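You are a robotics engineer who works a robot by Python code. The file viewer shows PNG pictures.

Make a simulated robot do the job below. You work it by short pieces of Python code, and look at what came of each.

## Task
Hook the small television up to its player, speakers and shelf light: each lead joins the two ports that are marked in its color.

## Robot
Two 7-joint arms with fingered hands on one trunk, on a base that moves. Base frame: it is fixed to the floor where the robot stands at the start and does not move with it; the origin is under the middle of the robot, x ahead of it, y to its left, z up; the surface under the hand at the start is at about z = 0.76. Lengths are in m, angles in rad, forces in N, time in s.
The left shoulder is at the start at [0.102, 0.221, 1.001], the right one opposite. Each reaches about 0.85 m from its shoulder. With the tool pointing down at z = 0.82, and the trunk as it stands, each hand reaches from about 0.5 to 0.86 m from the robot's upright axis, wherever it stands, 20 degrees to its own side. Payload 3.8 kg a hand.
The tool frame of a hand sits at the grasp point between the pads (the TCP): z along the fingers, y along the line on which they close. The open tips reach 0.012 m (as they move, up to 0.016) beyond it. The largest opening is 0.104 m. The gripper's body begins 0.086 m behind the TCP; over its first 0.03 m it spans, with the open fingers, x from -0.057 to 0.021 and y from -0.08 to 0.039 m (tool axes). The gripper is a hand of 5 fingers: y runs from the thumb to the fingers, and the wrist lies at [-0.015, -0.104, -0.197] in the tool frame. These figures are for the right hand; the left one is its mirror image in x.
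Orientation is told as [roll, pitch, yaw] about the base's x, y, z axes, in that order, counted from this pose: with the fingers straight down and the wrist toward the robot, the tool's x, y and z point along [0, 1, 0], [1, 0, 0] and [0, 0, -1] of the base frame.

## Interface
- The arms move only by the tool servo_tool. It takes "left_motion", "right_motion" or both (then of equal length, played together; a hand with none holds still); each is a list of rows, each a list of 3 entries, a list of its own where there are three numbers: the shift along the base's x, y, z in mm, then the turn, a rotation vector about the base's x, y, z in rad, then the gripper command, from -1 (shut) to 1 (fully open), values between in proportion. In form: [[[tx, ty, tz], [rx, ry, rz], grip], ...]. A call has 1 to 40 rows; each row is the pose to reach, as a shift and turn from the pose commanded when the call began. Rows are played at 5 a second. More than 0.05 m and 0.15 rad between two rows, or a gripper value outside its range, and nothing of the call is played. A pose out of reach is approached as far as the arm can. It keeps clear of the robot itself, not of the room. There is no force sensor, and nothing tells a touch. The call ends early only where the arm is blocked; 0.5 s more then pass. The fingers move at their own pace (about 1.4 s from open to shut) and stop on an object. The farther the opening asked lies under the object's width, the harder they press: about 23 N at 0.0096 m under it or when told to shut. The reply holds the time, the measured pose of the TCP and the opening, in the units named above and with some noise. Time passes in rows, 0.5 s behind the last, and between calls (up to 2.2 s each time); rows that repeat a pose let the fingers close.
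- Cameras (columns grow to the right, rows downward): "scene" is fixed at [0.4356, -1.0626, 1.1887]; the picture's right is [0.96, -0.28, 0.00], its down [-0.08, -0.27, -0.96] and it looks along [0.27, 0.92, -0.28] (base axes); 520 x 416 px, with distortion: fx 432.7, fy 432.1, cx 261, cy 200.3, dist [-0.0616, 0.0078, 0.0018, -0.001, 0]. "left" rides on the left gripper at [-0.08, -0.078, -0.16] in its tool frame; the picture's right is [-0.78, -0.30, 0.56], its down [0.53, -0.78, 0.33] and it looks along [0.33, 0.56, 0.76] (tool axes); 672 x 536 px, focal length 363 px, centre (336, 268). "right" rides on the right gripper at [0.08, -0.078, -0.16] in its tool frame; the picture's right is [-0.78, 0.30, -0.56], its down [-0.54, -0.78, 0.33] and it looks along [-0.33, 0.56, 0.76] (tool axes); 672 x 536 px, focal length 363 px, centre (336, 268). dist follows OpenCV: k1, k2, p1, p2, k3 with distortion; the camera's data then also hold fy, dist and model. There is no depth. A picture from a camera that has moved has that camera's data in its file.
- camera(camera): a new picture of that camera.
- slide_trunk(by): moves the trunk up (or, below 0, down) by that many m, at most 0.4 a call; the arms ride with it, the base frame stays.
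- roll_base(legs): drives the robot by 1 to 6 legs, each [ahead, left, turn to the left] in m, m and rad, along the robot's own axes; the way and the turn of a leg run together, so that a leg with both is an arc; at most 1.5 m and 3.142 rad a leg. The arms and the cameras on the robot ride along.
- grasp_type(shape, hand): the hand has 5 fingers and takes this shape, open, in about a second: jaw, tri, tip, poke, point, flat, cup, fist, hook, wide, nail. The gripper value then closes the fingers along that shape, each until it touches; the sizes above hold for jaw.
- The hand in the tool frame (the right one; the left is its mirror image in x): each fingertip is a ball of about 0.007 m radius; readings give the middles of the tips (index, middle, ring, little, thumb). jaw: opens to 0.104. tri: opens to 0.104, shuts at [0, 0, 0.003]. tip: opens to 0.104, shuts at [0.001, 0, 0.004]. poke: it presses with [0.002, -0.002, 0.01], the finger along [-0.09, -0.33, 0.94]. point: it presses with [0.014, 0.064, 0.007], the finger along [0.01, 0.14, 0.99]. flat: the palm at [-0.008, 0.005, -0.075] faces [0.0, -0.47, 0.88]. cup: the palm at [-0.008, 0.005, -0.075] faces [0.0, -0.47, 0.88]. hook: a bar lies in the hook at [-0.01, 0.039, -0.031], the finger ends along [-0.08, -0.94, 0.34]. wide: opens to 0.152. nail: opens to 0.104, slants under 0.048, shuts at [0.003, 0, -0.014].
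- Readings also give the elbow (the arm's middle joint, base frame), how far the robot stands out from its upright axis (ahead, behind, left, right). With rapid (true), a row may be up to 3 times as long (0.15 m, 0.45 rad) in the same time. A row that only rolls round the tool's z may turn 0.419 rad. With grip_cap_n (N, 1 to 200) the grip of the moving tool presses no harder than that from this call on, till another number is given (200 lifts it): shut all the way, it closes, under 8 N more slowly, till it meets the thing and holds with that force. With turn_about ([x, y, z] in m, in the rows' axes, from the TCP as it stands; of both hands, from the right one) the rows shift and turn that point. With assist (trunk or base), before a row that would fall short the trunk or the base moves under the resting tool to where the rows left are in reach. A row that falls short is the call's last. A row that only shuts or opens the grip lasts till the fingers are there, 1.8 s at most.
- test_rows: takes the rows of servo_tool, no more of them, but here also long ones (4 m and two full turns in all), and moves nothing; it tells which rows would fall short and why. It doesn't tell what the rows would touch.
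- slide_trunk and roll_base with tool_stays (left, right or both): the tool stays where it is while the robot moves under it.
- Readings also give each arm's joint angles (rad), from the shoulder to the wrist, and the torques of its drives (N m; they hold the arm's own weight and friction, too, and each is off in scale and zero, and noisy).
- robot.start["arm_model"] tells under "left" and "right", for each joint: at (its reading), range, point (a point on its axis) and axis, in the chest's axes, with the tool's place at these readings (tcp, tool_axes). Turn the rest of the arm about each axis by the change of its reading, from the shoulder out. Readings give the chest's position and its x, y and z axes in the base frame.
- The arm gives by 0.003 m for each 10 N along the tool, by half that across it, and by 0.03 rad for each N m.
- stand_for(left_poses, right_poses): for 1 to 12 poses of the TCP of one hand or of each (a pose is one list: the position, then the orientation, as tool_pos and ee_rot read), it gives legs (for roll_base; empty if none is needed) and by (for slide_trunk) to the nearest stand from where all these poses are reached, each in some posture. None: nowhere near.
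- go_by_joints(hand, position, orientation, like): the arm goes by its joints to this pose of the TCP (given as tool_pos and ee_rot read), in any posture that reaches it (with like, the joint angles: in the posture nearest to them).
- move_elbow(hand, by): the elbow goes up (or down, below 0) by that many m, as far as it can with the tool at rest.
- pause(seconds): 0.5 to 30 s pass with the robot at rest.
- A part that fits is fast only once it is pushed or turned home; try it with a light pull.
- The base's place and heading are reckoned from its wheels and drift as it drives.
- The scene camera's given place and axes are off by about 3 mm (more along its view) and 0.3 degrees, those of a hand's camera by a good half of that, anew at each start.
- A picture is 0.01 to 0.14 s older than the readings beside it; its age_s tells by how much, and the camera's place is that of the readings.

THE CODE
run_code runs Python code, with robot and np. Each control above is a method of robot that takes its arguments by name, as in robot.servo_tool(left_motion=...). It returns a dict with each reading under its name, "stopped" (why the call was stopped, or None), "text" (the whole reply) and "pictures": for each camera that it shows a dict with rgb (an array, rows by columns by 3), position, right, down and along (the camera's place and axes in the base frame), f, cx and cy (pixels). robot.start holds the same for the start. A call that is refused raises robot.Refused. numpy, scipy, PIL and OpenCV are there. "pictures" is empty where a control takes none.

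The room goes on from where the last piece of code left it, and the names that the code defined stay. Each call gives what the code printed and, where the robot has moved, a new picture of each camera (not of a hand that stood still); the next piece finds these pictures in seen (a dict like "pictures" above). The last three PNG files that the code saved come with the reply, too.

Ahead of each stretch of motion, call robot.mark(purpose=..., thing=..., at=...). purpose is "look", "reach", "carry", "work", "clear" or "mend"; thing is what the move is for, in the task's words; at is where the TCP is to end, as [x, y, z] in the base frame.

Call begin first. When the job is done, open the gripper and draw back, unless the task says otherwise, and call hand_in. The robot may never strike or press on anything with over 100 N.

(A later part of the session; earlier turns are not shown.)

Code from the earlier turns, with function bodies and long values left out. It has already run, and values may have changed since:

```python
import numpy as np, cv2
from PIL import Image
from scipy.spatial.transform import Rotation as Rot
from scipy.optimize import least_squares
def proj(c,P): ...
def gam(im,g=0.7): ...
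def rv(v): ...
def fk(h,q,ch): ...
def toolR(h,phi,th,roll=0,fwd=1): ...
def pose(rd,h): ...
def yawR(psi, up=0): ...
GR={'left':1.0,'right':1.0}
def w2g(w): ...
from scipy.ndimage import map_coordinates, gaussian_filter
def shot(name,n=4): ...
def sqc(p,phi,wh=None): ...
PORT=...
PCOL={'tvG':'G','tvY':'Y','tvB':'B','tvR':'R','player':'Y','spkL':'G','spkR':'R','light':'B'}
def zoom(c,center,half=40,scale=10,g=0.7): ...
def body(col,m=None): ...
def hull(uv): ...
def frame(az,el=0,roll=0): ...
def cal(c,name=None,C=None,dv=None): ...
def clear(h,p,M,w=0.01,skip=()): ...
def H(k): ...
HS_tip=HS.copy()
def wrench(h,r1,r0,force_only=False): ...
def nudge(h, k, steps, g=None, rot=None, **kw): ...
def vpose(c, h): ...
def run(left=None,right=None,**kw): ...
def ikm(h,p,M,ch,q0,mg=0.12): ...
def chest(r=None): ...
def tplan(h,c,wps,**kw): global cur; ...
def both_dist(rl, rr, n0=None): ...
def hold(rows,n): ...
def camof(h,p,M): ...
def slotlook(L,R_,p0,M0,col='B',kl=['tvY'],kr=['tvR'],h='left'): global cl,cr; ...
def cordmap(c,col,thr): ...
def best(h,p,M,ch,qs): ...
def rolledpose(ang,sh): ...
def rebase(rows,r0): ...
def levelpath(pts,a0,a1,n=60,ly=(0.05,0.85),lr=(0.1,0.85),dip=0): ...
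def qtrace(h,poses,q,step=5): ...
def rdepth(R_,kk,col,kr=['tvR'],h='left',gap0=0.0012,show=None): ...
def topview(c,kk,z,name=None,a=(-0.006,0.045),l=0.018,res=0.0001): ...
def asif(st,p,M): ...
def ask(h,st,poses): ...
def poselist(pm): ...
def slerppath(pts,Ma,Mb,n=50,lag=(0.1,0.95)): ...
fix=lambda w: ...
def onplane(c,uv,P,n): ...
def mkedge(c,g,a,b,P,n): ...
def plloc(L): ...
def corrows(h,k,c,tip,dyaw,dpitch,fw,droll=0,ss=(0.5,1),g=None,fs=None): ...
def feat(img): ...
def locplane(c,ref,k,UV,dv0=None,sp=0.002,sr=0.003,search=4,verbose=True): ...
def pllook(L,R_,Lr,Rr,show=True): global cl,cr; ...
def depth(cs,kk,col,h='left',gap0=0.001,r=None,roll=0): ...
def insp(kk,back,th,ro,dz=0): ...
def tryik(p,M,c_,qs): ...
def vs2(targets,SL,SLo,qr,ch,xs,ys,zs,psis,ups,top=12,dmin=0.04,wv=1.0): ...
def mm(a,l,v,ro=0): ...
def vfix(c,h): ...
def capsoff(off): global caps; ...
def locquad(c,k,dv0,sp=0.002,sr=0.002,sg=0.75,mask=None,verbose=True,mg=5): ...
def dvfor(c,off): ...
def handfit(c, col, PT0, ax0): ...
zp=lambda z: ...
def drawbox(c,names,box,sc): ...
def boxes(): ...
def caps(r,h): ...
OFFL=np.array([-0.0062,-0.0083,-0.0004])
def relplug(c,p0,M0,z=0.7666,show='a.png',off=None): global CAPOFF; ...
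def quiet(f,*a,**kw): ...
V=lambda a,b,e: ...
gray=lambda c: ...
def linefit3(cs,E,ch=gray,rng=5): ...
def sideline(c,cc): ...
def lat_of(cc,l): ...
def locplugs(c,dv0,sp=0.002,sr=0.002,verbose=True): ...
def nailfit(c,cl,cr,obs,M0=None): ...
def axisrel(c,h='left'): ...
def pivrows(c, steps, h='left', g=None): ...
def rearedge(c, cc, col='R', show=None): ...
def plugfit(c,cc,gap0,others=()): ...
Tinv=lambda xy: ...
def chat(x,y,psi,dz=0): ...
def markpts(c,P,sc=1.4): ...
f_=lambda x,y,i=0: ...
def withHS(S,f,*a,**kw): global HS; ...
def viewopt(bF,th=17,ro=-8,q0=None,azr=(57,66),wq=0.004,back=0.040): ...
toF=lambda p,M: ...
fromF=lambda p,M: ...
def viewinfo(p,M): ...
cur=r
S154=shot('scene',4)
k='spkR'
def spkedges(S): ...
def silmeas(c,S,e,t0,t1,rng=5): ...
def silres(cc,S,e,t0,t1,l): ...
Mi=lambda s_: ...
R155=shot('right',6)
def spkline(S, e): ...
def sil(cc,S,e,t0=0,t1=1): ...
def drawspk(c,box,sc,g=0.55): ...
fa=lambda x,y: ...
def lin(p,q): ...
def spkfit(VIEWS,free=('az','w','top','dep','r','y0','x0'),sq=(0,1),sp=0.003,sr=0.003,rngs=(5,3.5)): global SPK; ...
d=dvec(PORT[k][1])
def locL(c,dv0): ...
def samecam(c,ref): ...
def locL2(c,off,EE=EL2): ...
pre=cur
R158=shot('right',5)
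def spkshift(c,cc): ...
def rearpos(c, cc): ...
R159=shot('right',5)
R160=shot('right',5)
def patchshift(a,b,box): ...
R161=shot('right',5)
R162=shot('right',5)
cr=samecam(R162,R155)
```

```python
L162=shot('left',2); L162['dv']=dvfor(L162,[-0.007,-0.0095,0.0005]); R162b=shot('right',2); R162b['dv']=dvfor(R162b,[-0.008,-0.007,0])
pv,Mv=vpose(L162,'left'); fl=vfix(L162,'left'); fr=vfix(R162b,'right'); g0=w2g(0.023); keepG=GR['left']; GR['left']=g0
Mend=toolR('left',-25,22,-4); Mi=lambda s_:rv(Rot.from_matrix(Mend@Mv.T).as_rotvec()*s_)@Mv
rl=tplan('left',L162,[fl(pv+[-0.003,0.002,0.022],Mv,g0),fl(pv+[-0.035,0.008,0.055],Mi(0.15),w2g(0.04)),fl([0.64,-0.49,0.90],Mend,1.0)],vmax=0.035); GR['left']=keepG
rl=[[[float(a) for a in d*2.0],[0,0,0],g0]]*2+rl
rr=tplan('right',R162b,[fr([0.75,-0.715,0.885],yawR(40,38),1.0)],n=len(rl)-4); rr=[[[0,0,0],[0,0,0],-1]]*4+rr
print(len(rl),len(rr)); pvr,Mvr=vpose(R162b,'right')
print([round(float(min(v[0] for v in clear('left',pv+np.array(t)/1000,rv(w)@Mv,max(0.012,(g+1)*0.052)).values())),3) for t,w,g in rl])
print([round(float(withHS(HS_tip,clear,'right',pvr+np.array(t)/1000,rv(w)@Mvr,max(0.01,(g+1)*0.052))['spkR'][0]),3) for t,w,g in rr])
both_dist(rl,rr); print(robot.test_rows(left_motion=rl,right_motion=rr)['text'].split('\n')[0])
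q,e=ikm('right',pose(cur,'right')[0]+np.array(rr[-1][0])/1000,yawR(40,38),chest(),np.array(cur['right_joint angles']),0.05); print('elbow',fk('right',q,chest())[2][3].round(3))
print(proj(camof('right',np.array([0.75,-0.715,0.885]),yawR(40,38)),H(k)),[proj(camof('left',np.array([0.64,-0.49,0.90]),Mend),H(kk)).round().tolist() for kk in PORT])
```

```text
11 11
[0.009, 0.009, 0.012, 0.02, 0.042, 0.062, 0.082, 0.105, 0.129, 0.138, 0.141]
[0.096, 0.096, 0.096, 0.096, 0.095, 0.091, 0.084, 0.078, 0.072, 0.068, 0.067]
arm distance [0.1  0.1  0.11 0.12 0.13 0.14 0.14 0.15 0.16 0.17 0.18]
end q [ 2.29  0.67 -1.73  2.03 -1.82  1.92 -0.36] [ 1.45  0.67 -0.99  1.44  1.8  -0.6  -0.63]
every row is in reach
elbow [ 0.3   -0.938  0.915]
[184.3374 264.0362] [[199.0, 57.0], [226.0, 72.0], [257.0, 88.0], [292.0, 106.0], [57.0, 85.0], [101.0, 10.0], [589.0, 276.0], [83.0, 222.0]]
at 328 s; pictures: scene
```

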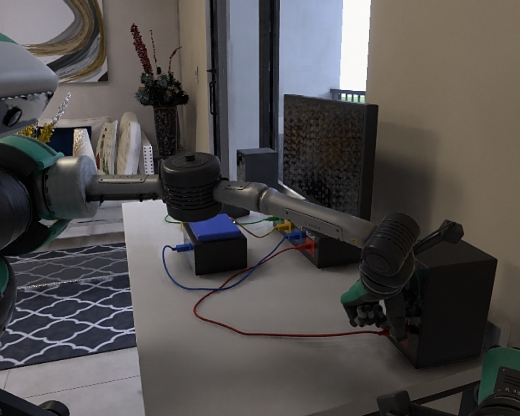

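```python
rr=tplan('right',R162b,[fr([0.76,-0.712,0.895],yawR(40,38),1.0)],n=len(rl)-4); rr=[[[0,0,0],[0,0,0],-1]]*4+rr
rl=hold(rl,len(rr)); rr=hold(rr,len(rl))
robot.mark(purpose='clear',thing="red lead's plug in the right speaker",at=[0.64,-0.49,0.90])
r=run(left=rl,right=rr); print(cur['left_width'],cur['right_width'],cur['right_elbow'])
L163=shot('left',5); R163=shot('right',5); S163=shot('scene',5)
Image.fromarray(zoom(S163,(320,260),180,5,0.75)[0][300:1550]).save('a.png')
Image.fromarray(cv2.resize(gam(L163['rgb'],0.7),None,fx=2.5,fy=2.5,interpolation=cv2.INTER_CUBIC)).save('b.png')
```

```text
t 330.8 stopped None
left [ 0.6461 -0.4827  0.8993] [-0.385  0.074  1.139] w 0.0959 q [ 2.49  0.64 -1.92  2.03 -1.69  1.78 -0.33] tau [11.8  -1.93  6.89 -2.38 -0.59  0.64  0.07]
right [ 0.767  -0.7044  0.8946] [-0.006 -0.662  0.697] w 0.0611 q [ 1.57  0.68 -1.11  1.42  1.88 -0.55 -0.62] tau [15.68  0.71 10.    2.43  0.53  0.84 -0.12]
["left joints allow a turn about the tool's z of: [2.094, -3.84]", "right joints allow a turn about the tool's z of: [0.175, -1.047]"]
 meas-cmd [ 1.5 -0.4 -0.1 -4.3 -0.2  1.2]
 meas-cmd [-0.7  0.5 -0.2  0.1 -0.2 -5.4]
0.0959 0.0611 [0.309, -0.9401, 0.9318]
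at 331 s; pictures: scene, right, left, a.png, b.png
```

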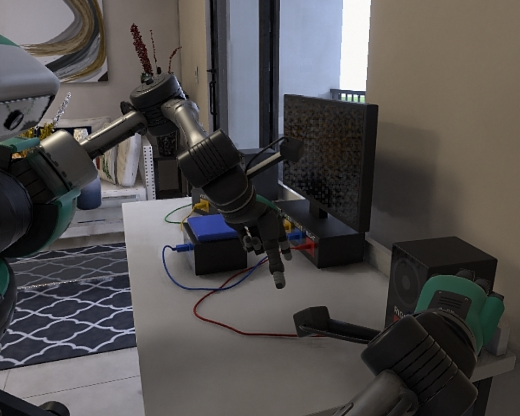

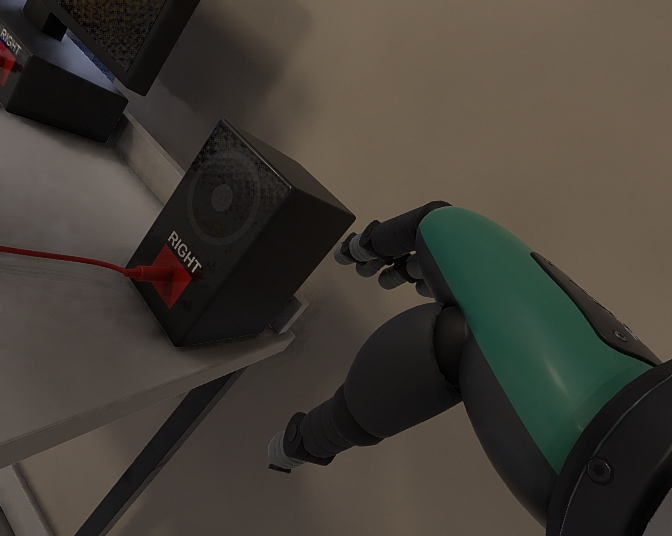

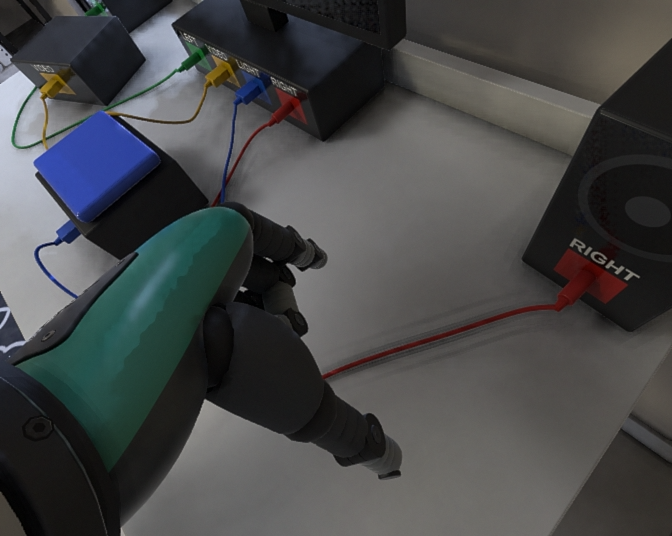

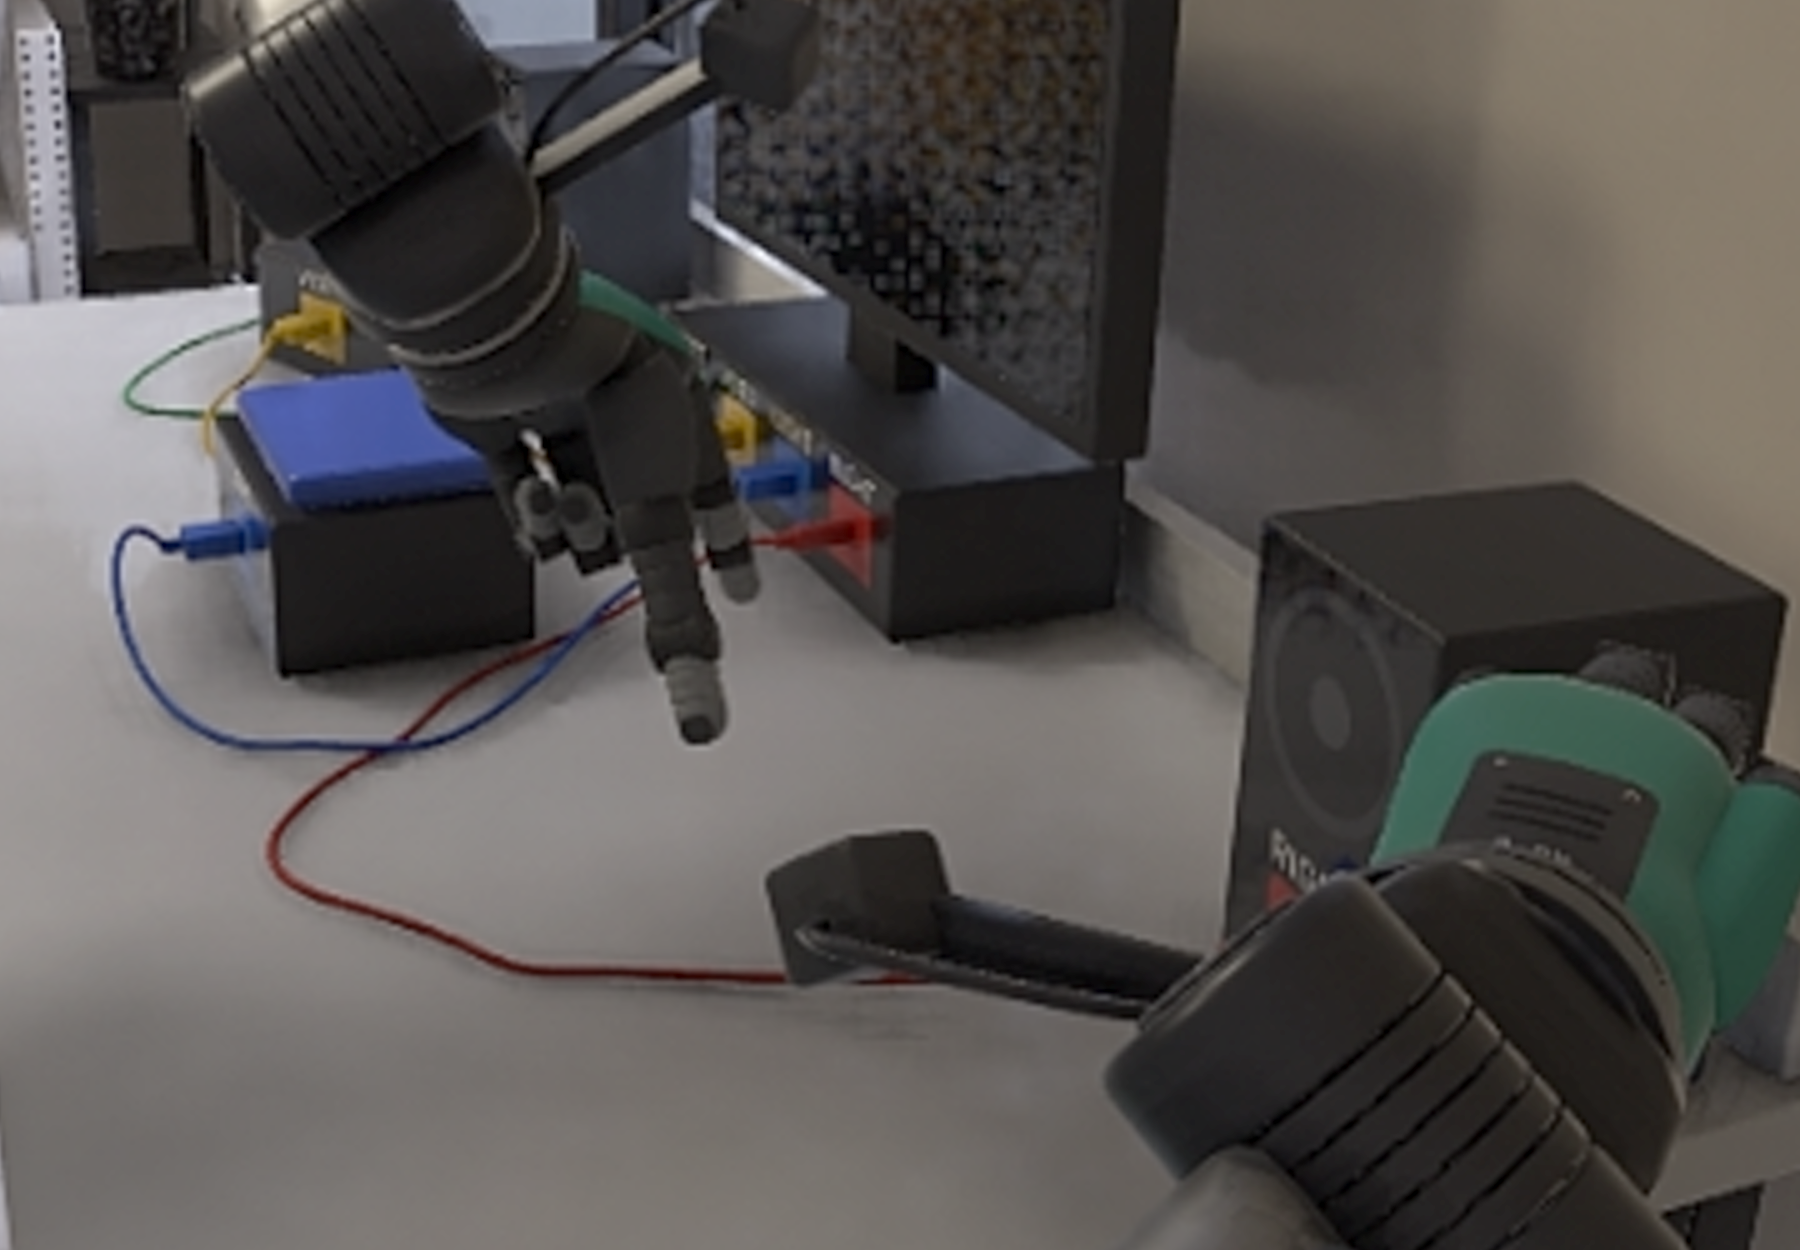

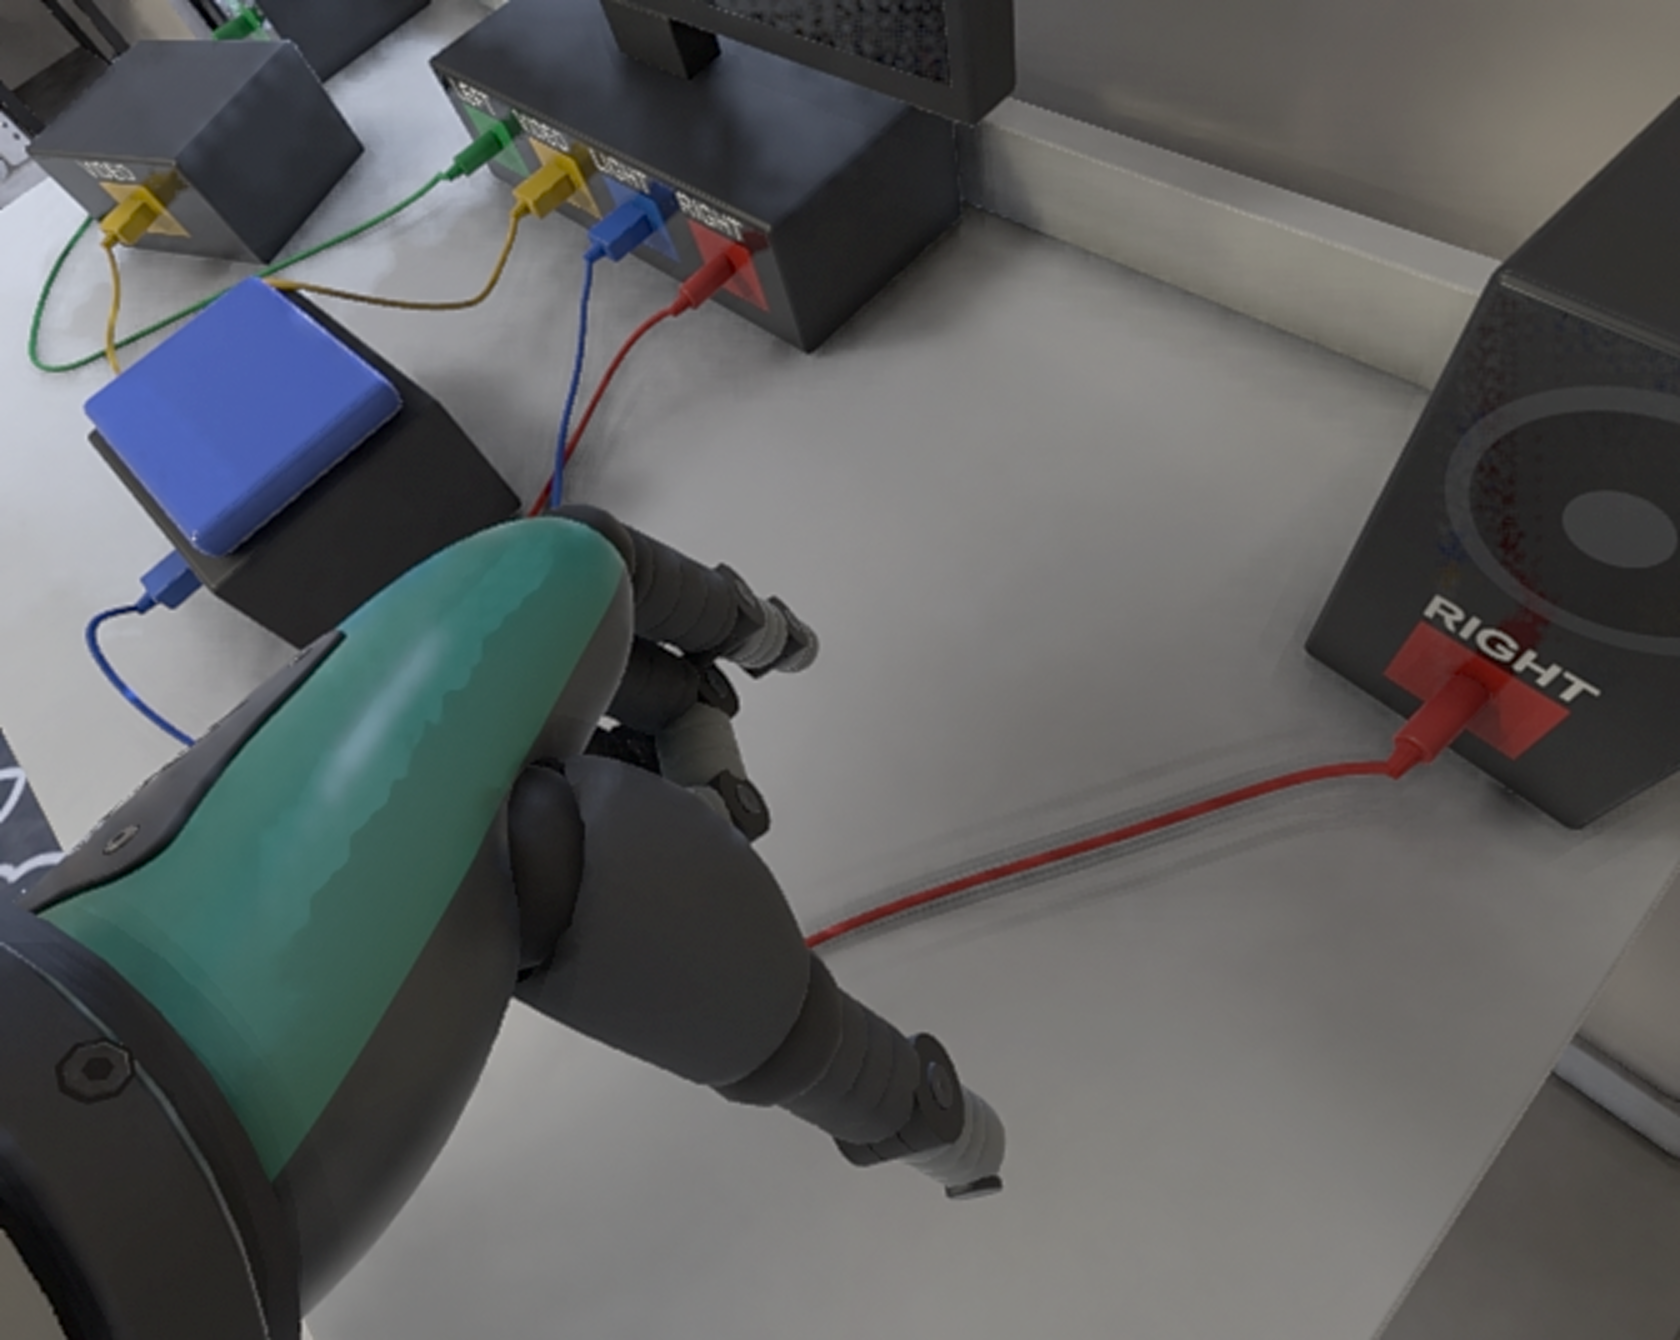

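```python
k='spkR'; R163['dv']=dvfor(R163,OFFL); cr=locquad(R163,k,R163['dv'],sp=0.003,sr=0.003)
spkfit([(R163,[('FL',0.35,0.9,0.25),('TK',0.15,0.85,0.25),('KR',0.4,0.9,0.25),('RB',0.1,0.9,0.6),('FB',0.3,0.9,0.6)])],free=(),sq=()); cr=cal(R163)
cl=locquad(L163,k,dvfor(L163,OFFL),sp=0.003,sr=0.003)
print('rear (right cam)',rearpos(R163,cr))
def seatview(c,cc,kk,hh):
    col=PCOL[kk]; M_=frame(PORT[kk][1],0,0); im,T=zoom(c,proj(cc,H(kk)-0.015*M_[:,0]),hh,max(1,480//(2*hh)),0.6)
    P,_,_=hull(proj(cc,H(kk)-0.0004*M_[:,0]+body(col)@M_.T)); cv2.polylines(im,[np.round(T(P)*16).astype(np.int32)],True,(255,255,255),1,cv2.LINE_AA,4)
    cv2.polylines(im,[np.round(T(proj(cc,sqc(*PORT[kk])))*16).astype(np.int32)],True,(0,255,255),1,cv2.LINE_AA,4)
    return cv2.resize(im,(480,480))
tiles=[seatview(R163,cr,'spkR',40),seatview(L163,cl,'spkR',40)]
for kk in('tvR','tvB','tvY','tvG'):
    cc=quiet(locquad,L163,kk,dvfor(L163,OFFL),sp=0.003,sr=0.003); tiles.append(seatview(L163,cc,kk,24))
print(list(PORT))
tiles.append(cv2.resize(zoom(L163,(55,85),24,10,0.6)[0],(480,480))); tiles.append(cv2.resize(zoom(L163,(97,14),16,15,0.6)[0],(480,480)))
Image.fromarray(np.vstack([np.hstack(tiles[:4]),np.hstack(tiles[4:])])).save('a.png')
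s0=robot.start['pictures']['scene']['rgb']
A_=cv2.resize(gam(s0,0.75)[130:400,140:520],None,fx=2.5,fy=2.5,interpolation=cv2.INTER_CUBIC); B_=cv2.resize(gam(S154['rgb'],0.75)[130:400,140:520],None,fx=2.5,fy=2.5,interpolation=cv2.INTER_CUBIC); C_=cv2.resize(gam(S163['rgb'],0.75)[130:400,140:520],None,fx=2.5,fy=2.5,interpolation=cv2.INTER_CUBIC)
Image.fromarray(np.vstack([np.hstack([A_,C_]),np.hstack([B_,(A_//2+C_//2)])])).save('b.png')
print(cur['left_width'],cur['right_width'],cur['clock'])
```

```text
right dv [-10.6   2.7 -19.9   6.7 -41.3  -2.3] shift (4, 1) rms/amp 0.26 vis-odo [-19.3  -7.3   0.5]
right [  0.1   4.1 -10.3   0.7  -0.6  -1.6] vis-odo [-9.2 -6.3 -0.3] [('FL', [-0.1, -0.2]), ('TK', [0.1, 0.2]), ('KR', [0.4, 0.2]), ('RB', [-0.8, -1.0]), ('FB', [-0.2, -0.2])]
left dv [ 1.3 11.  -3.6 -1.5 -2.2 -3.2] shift (0, -2) rms/amp 0.26 vis-odo [-6.7 -8.9 -2.1]
rear (right cam) [np.float64(30.5), np.float64(30.2)]
['tvG', 'tvY', 'tvB', 'tvR', 'player', 'spkL', 'spkR', 'light']
0.0959 0.0611 330.8
at 331 s; pictures: a.png, b.png
```

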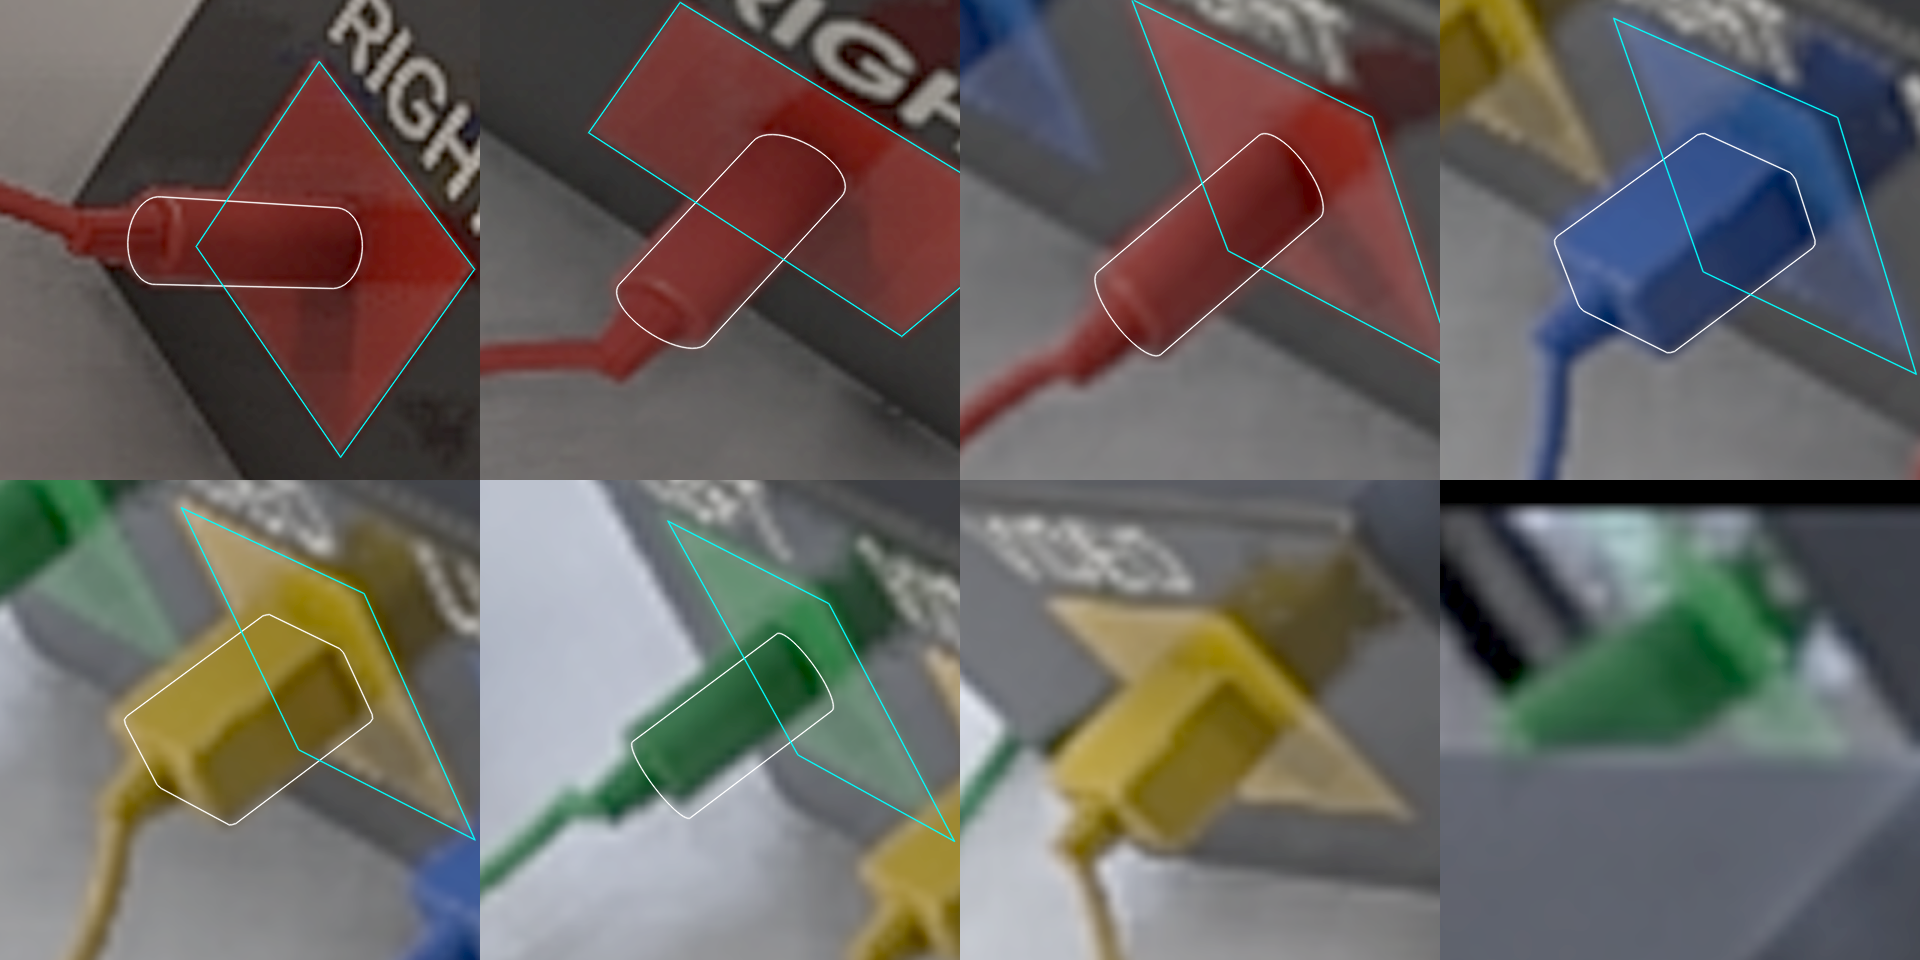

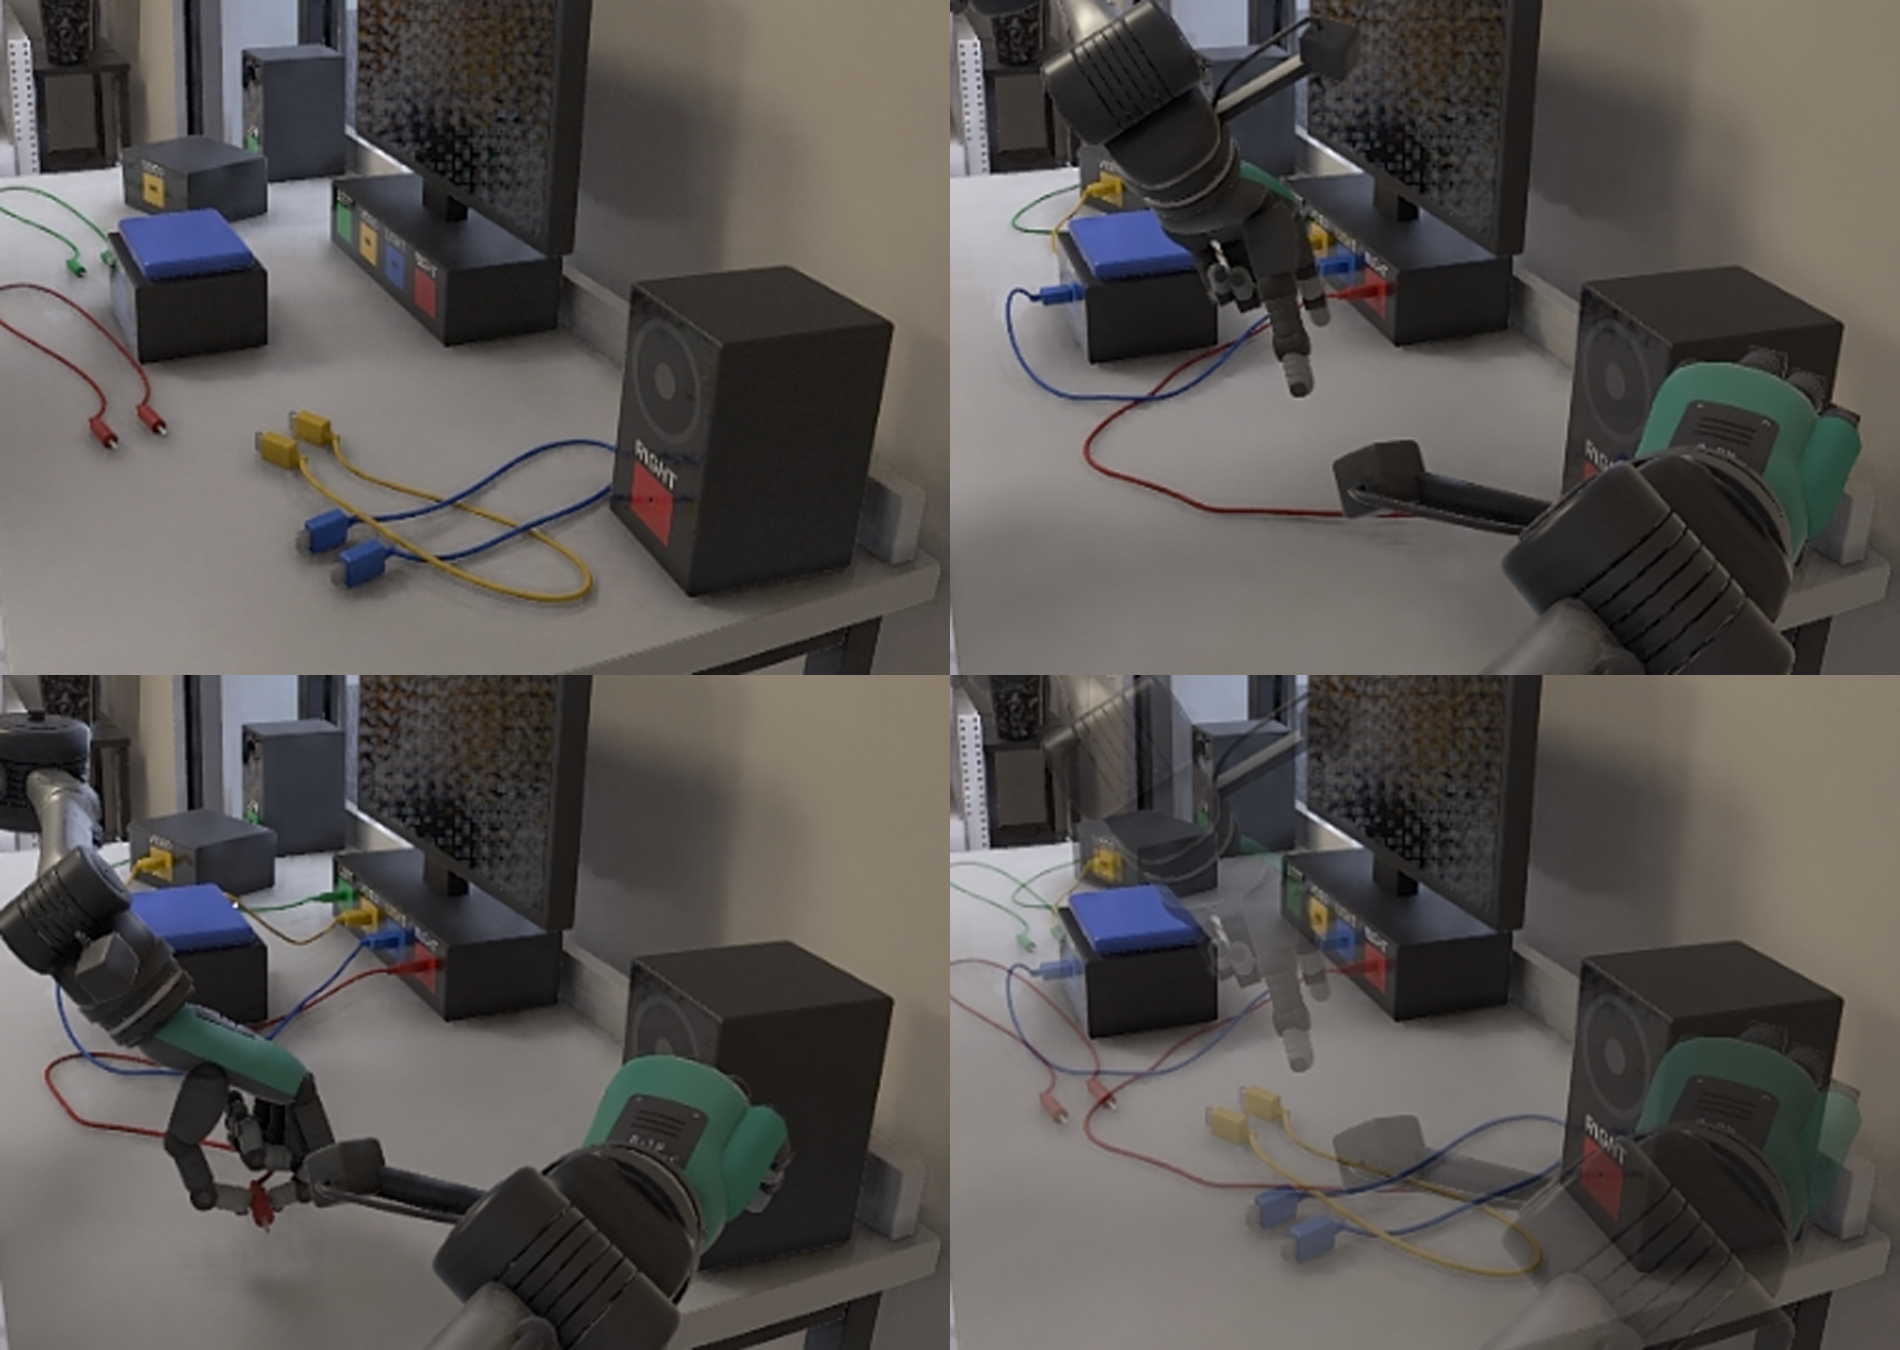

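Request:
hand_in()

```text
Handed in.
```

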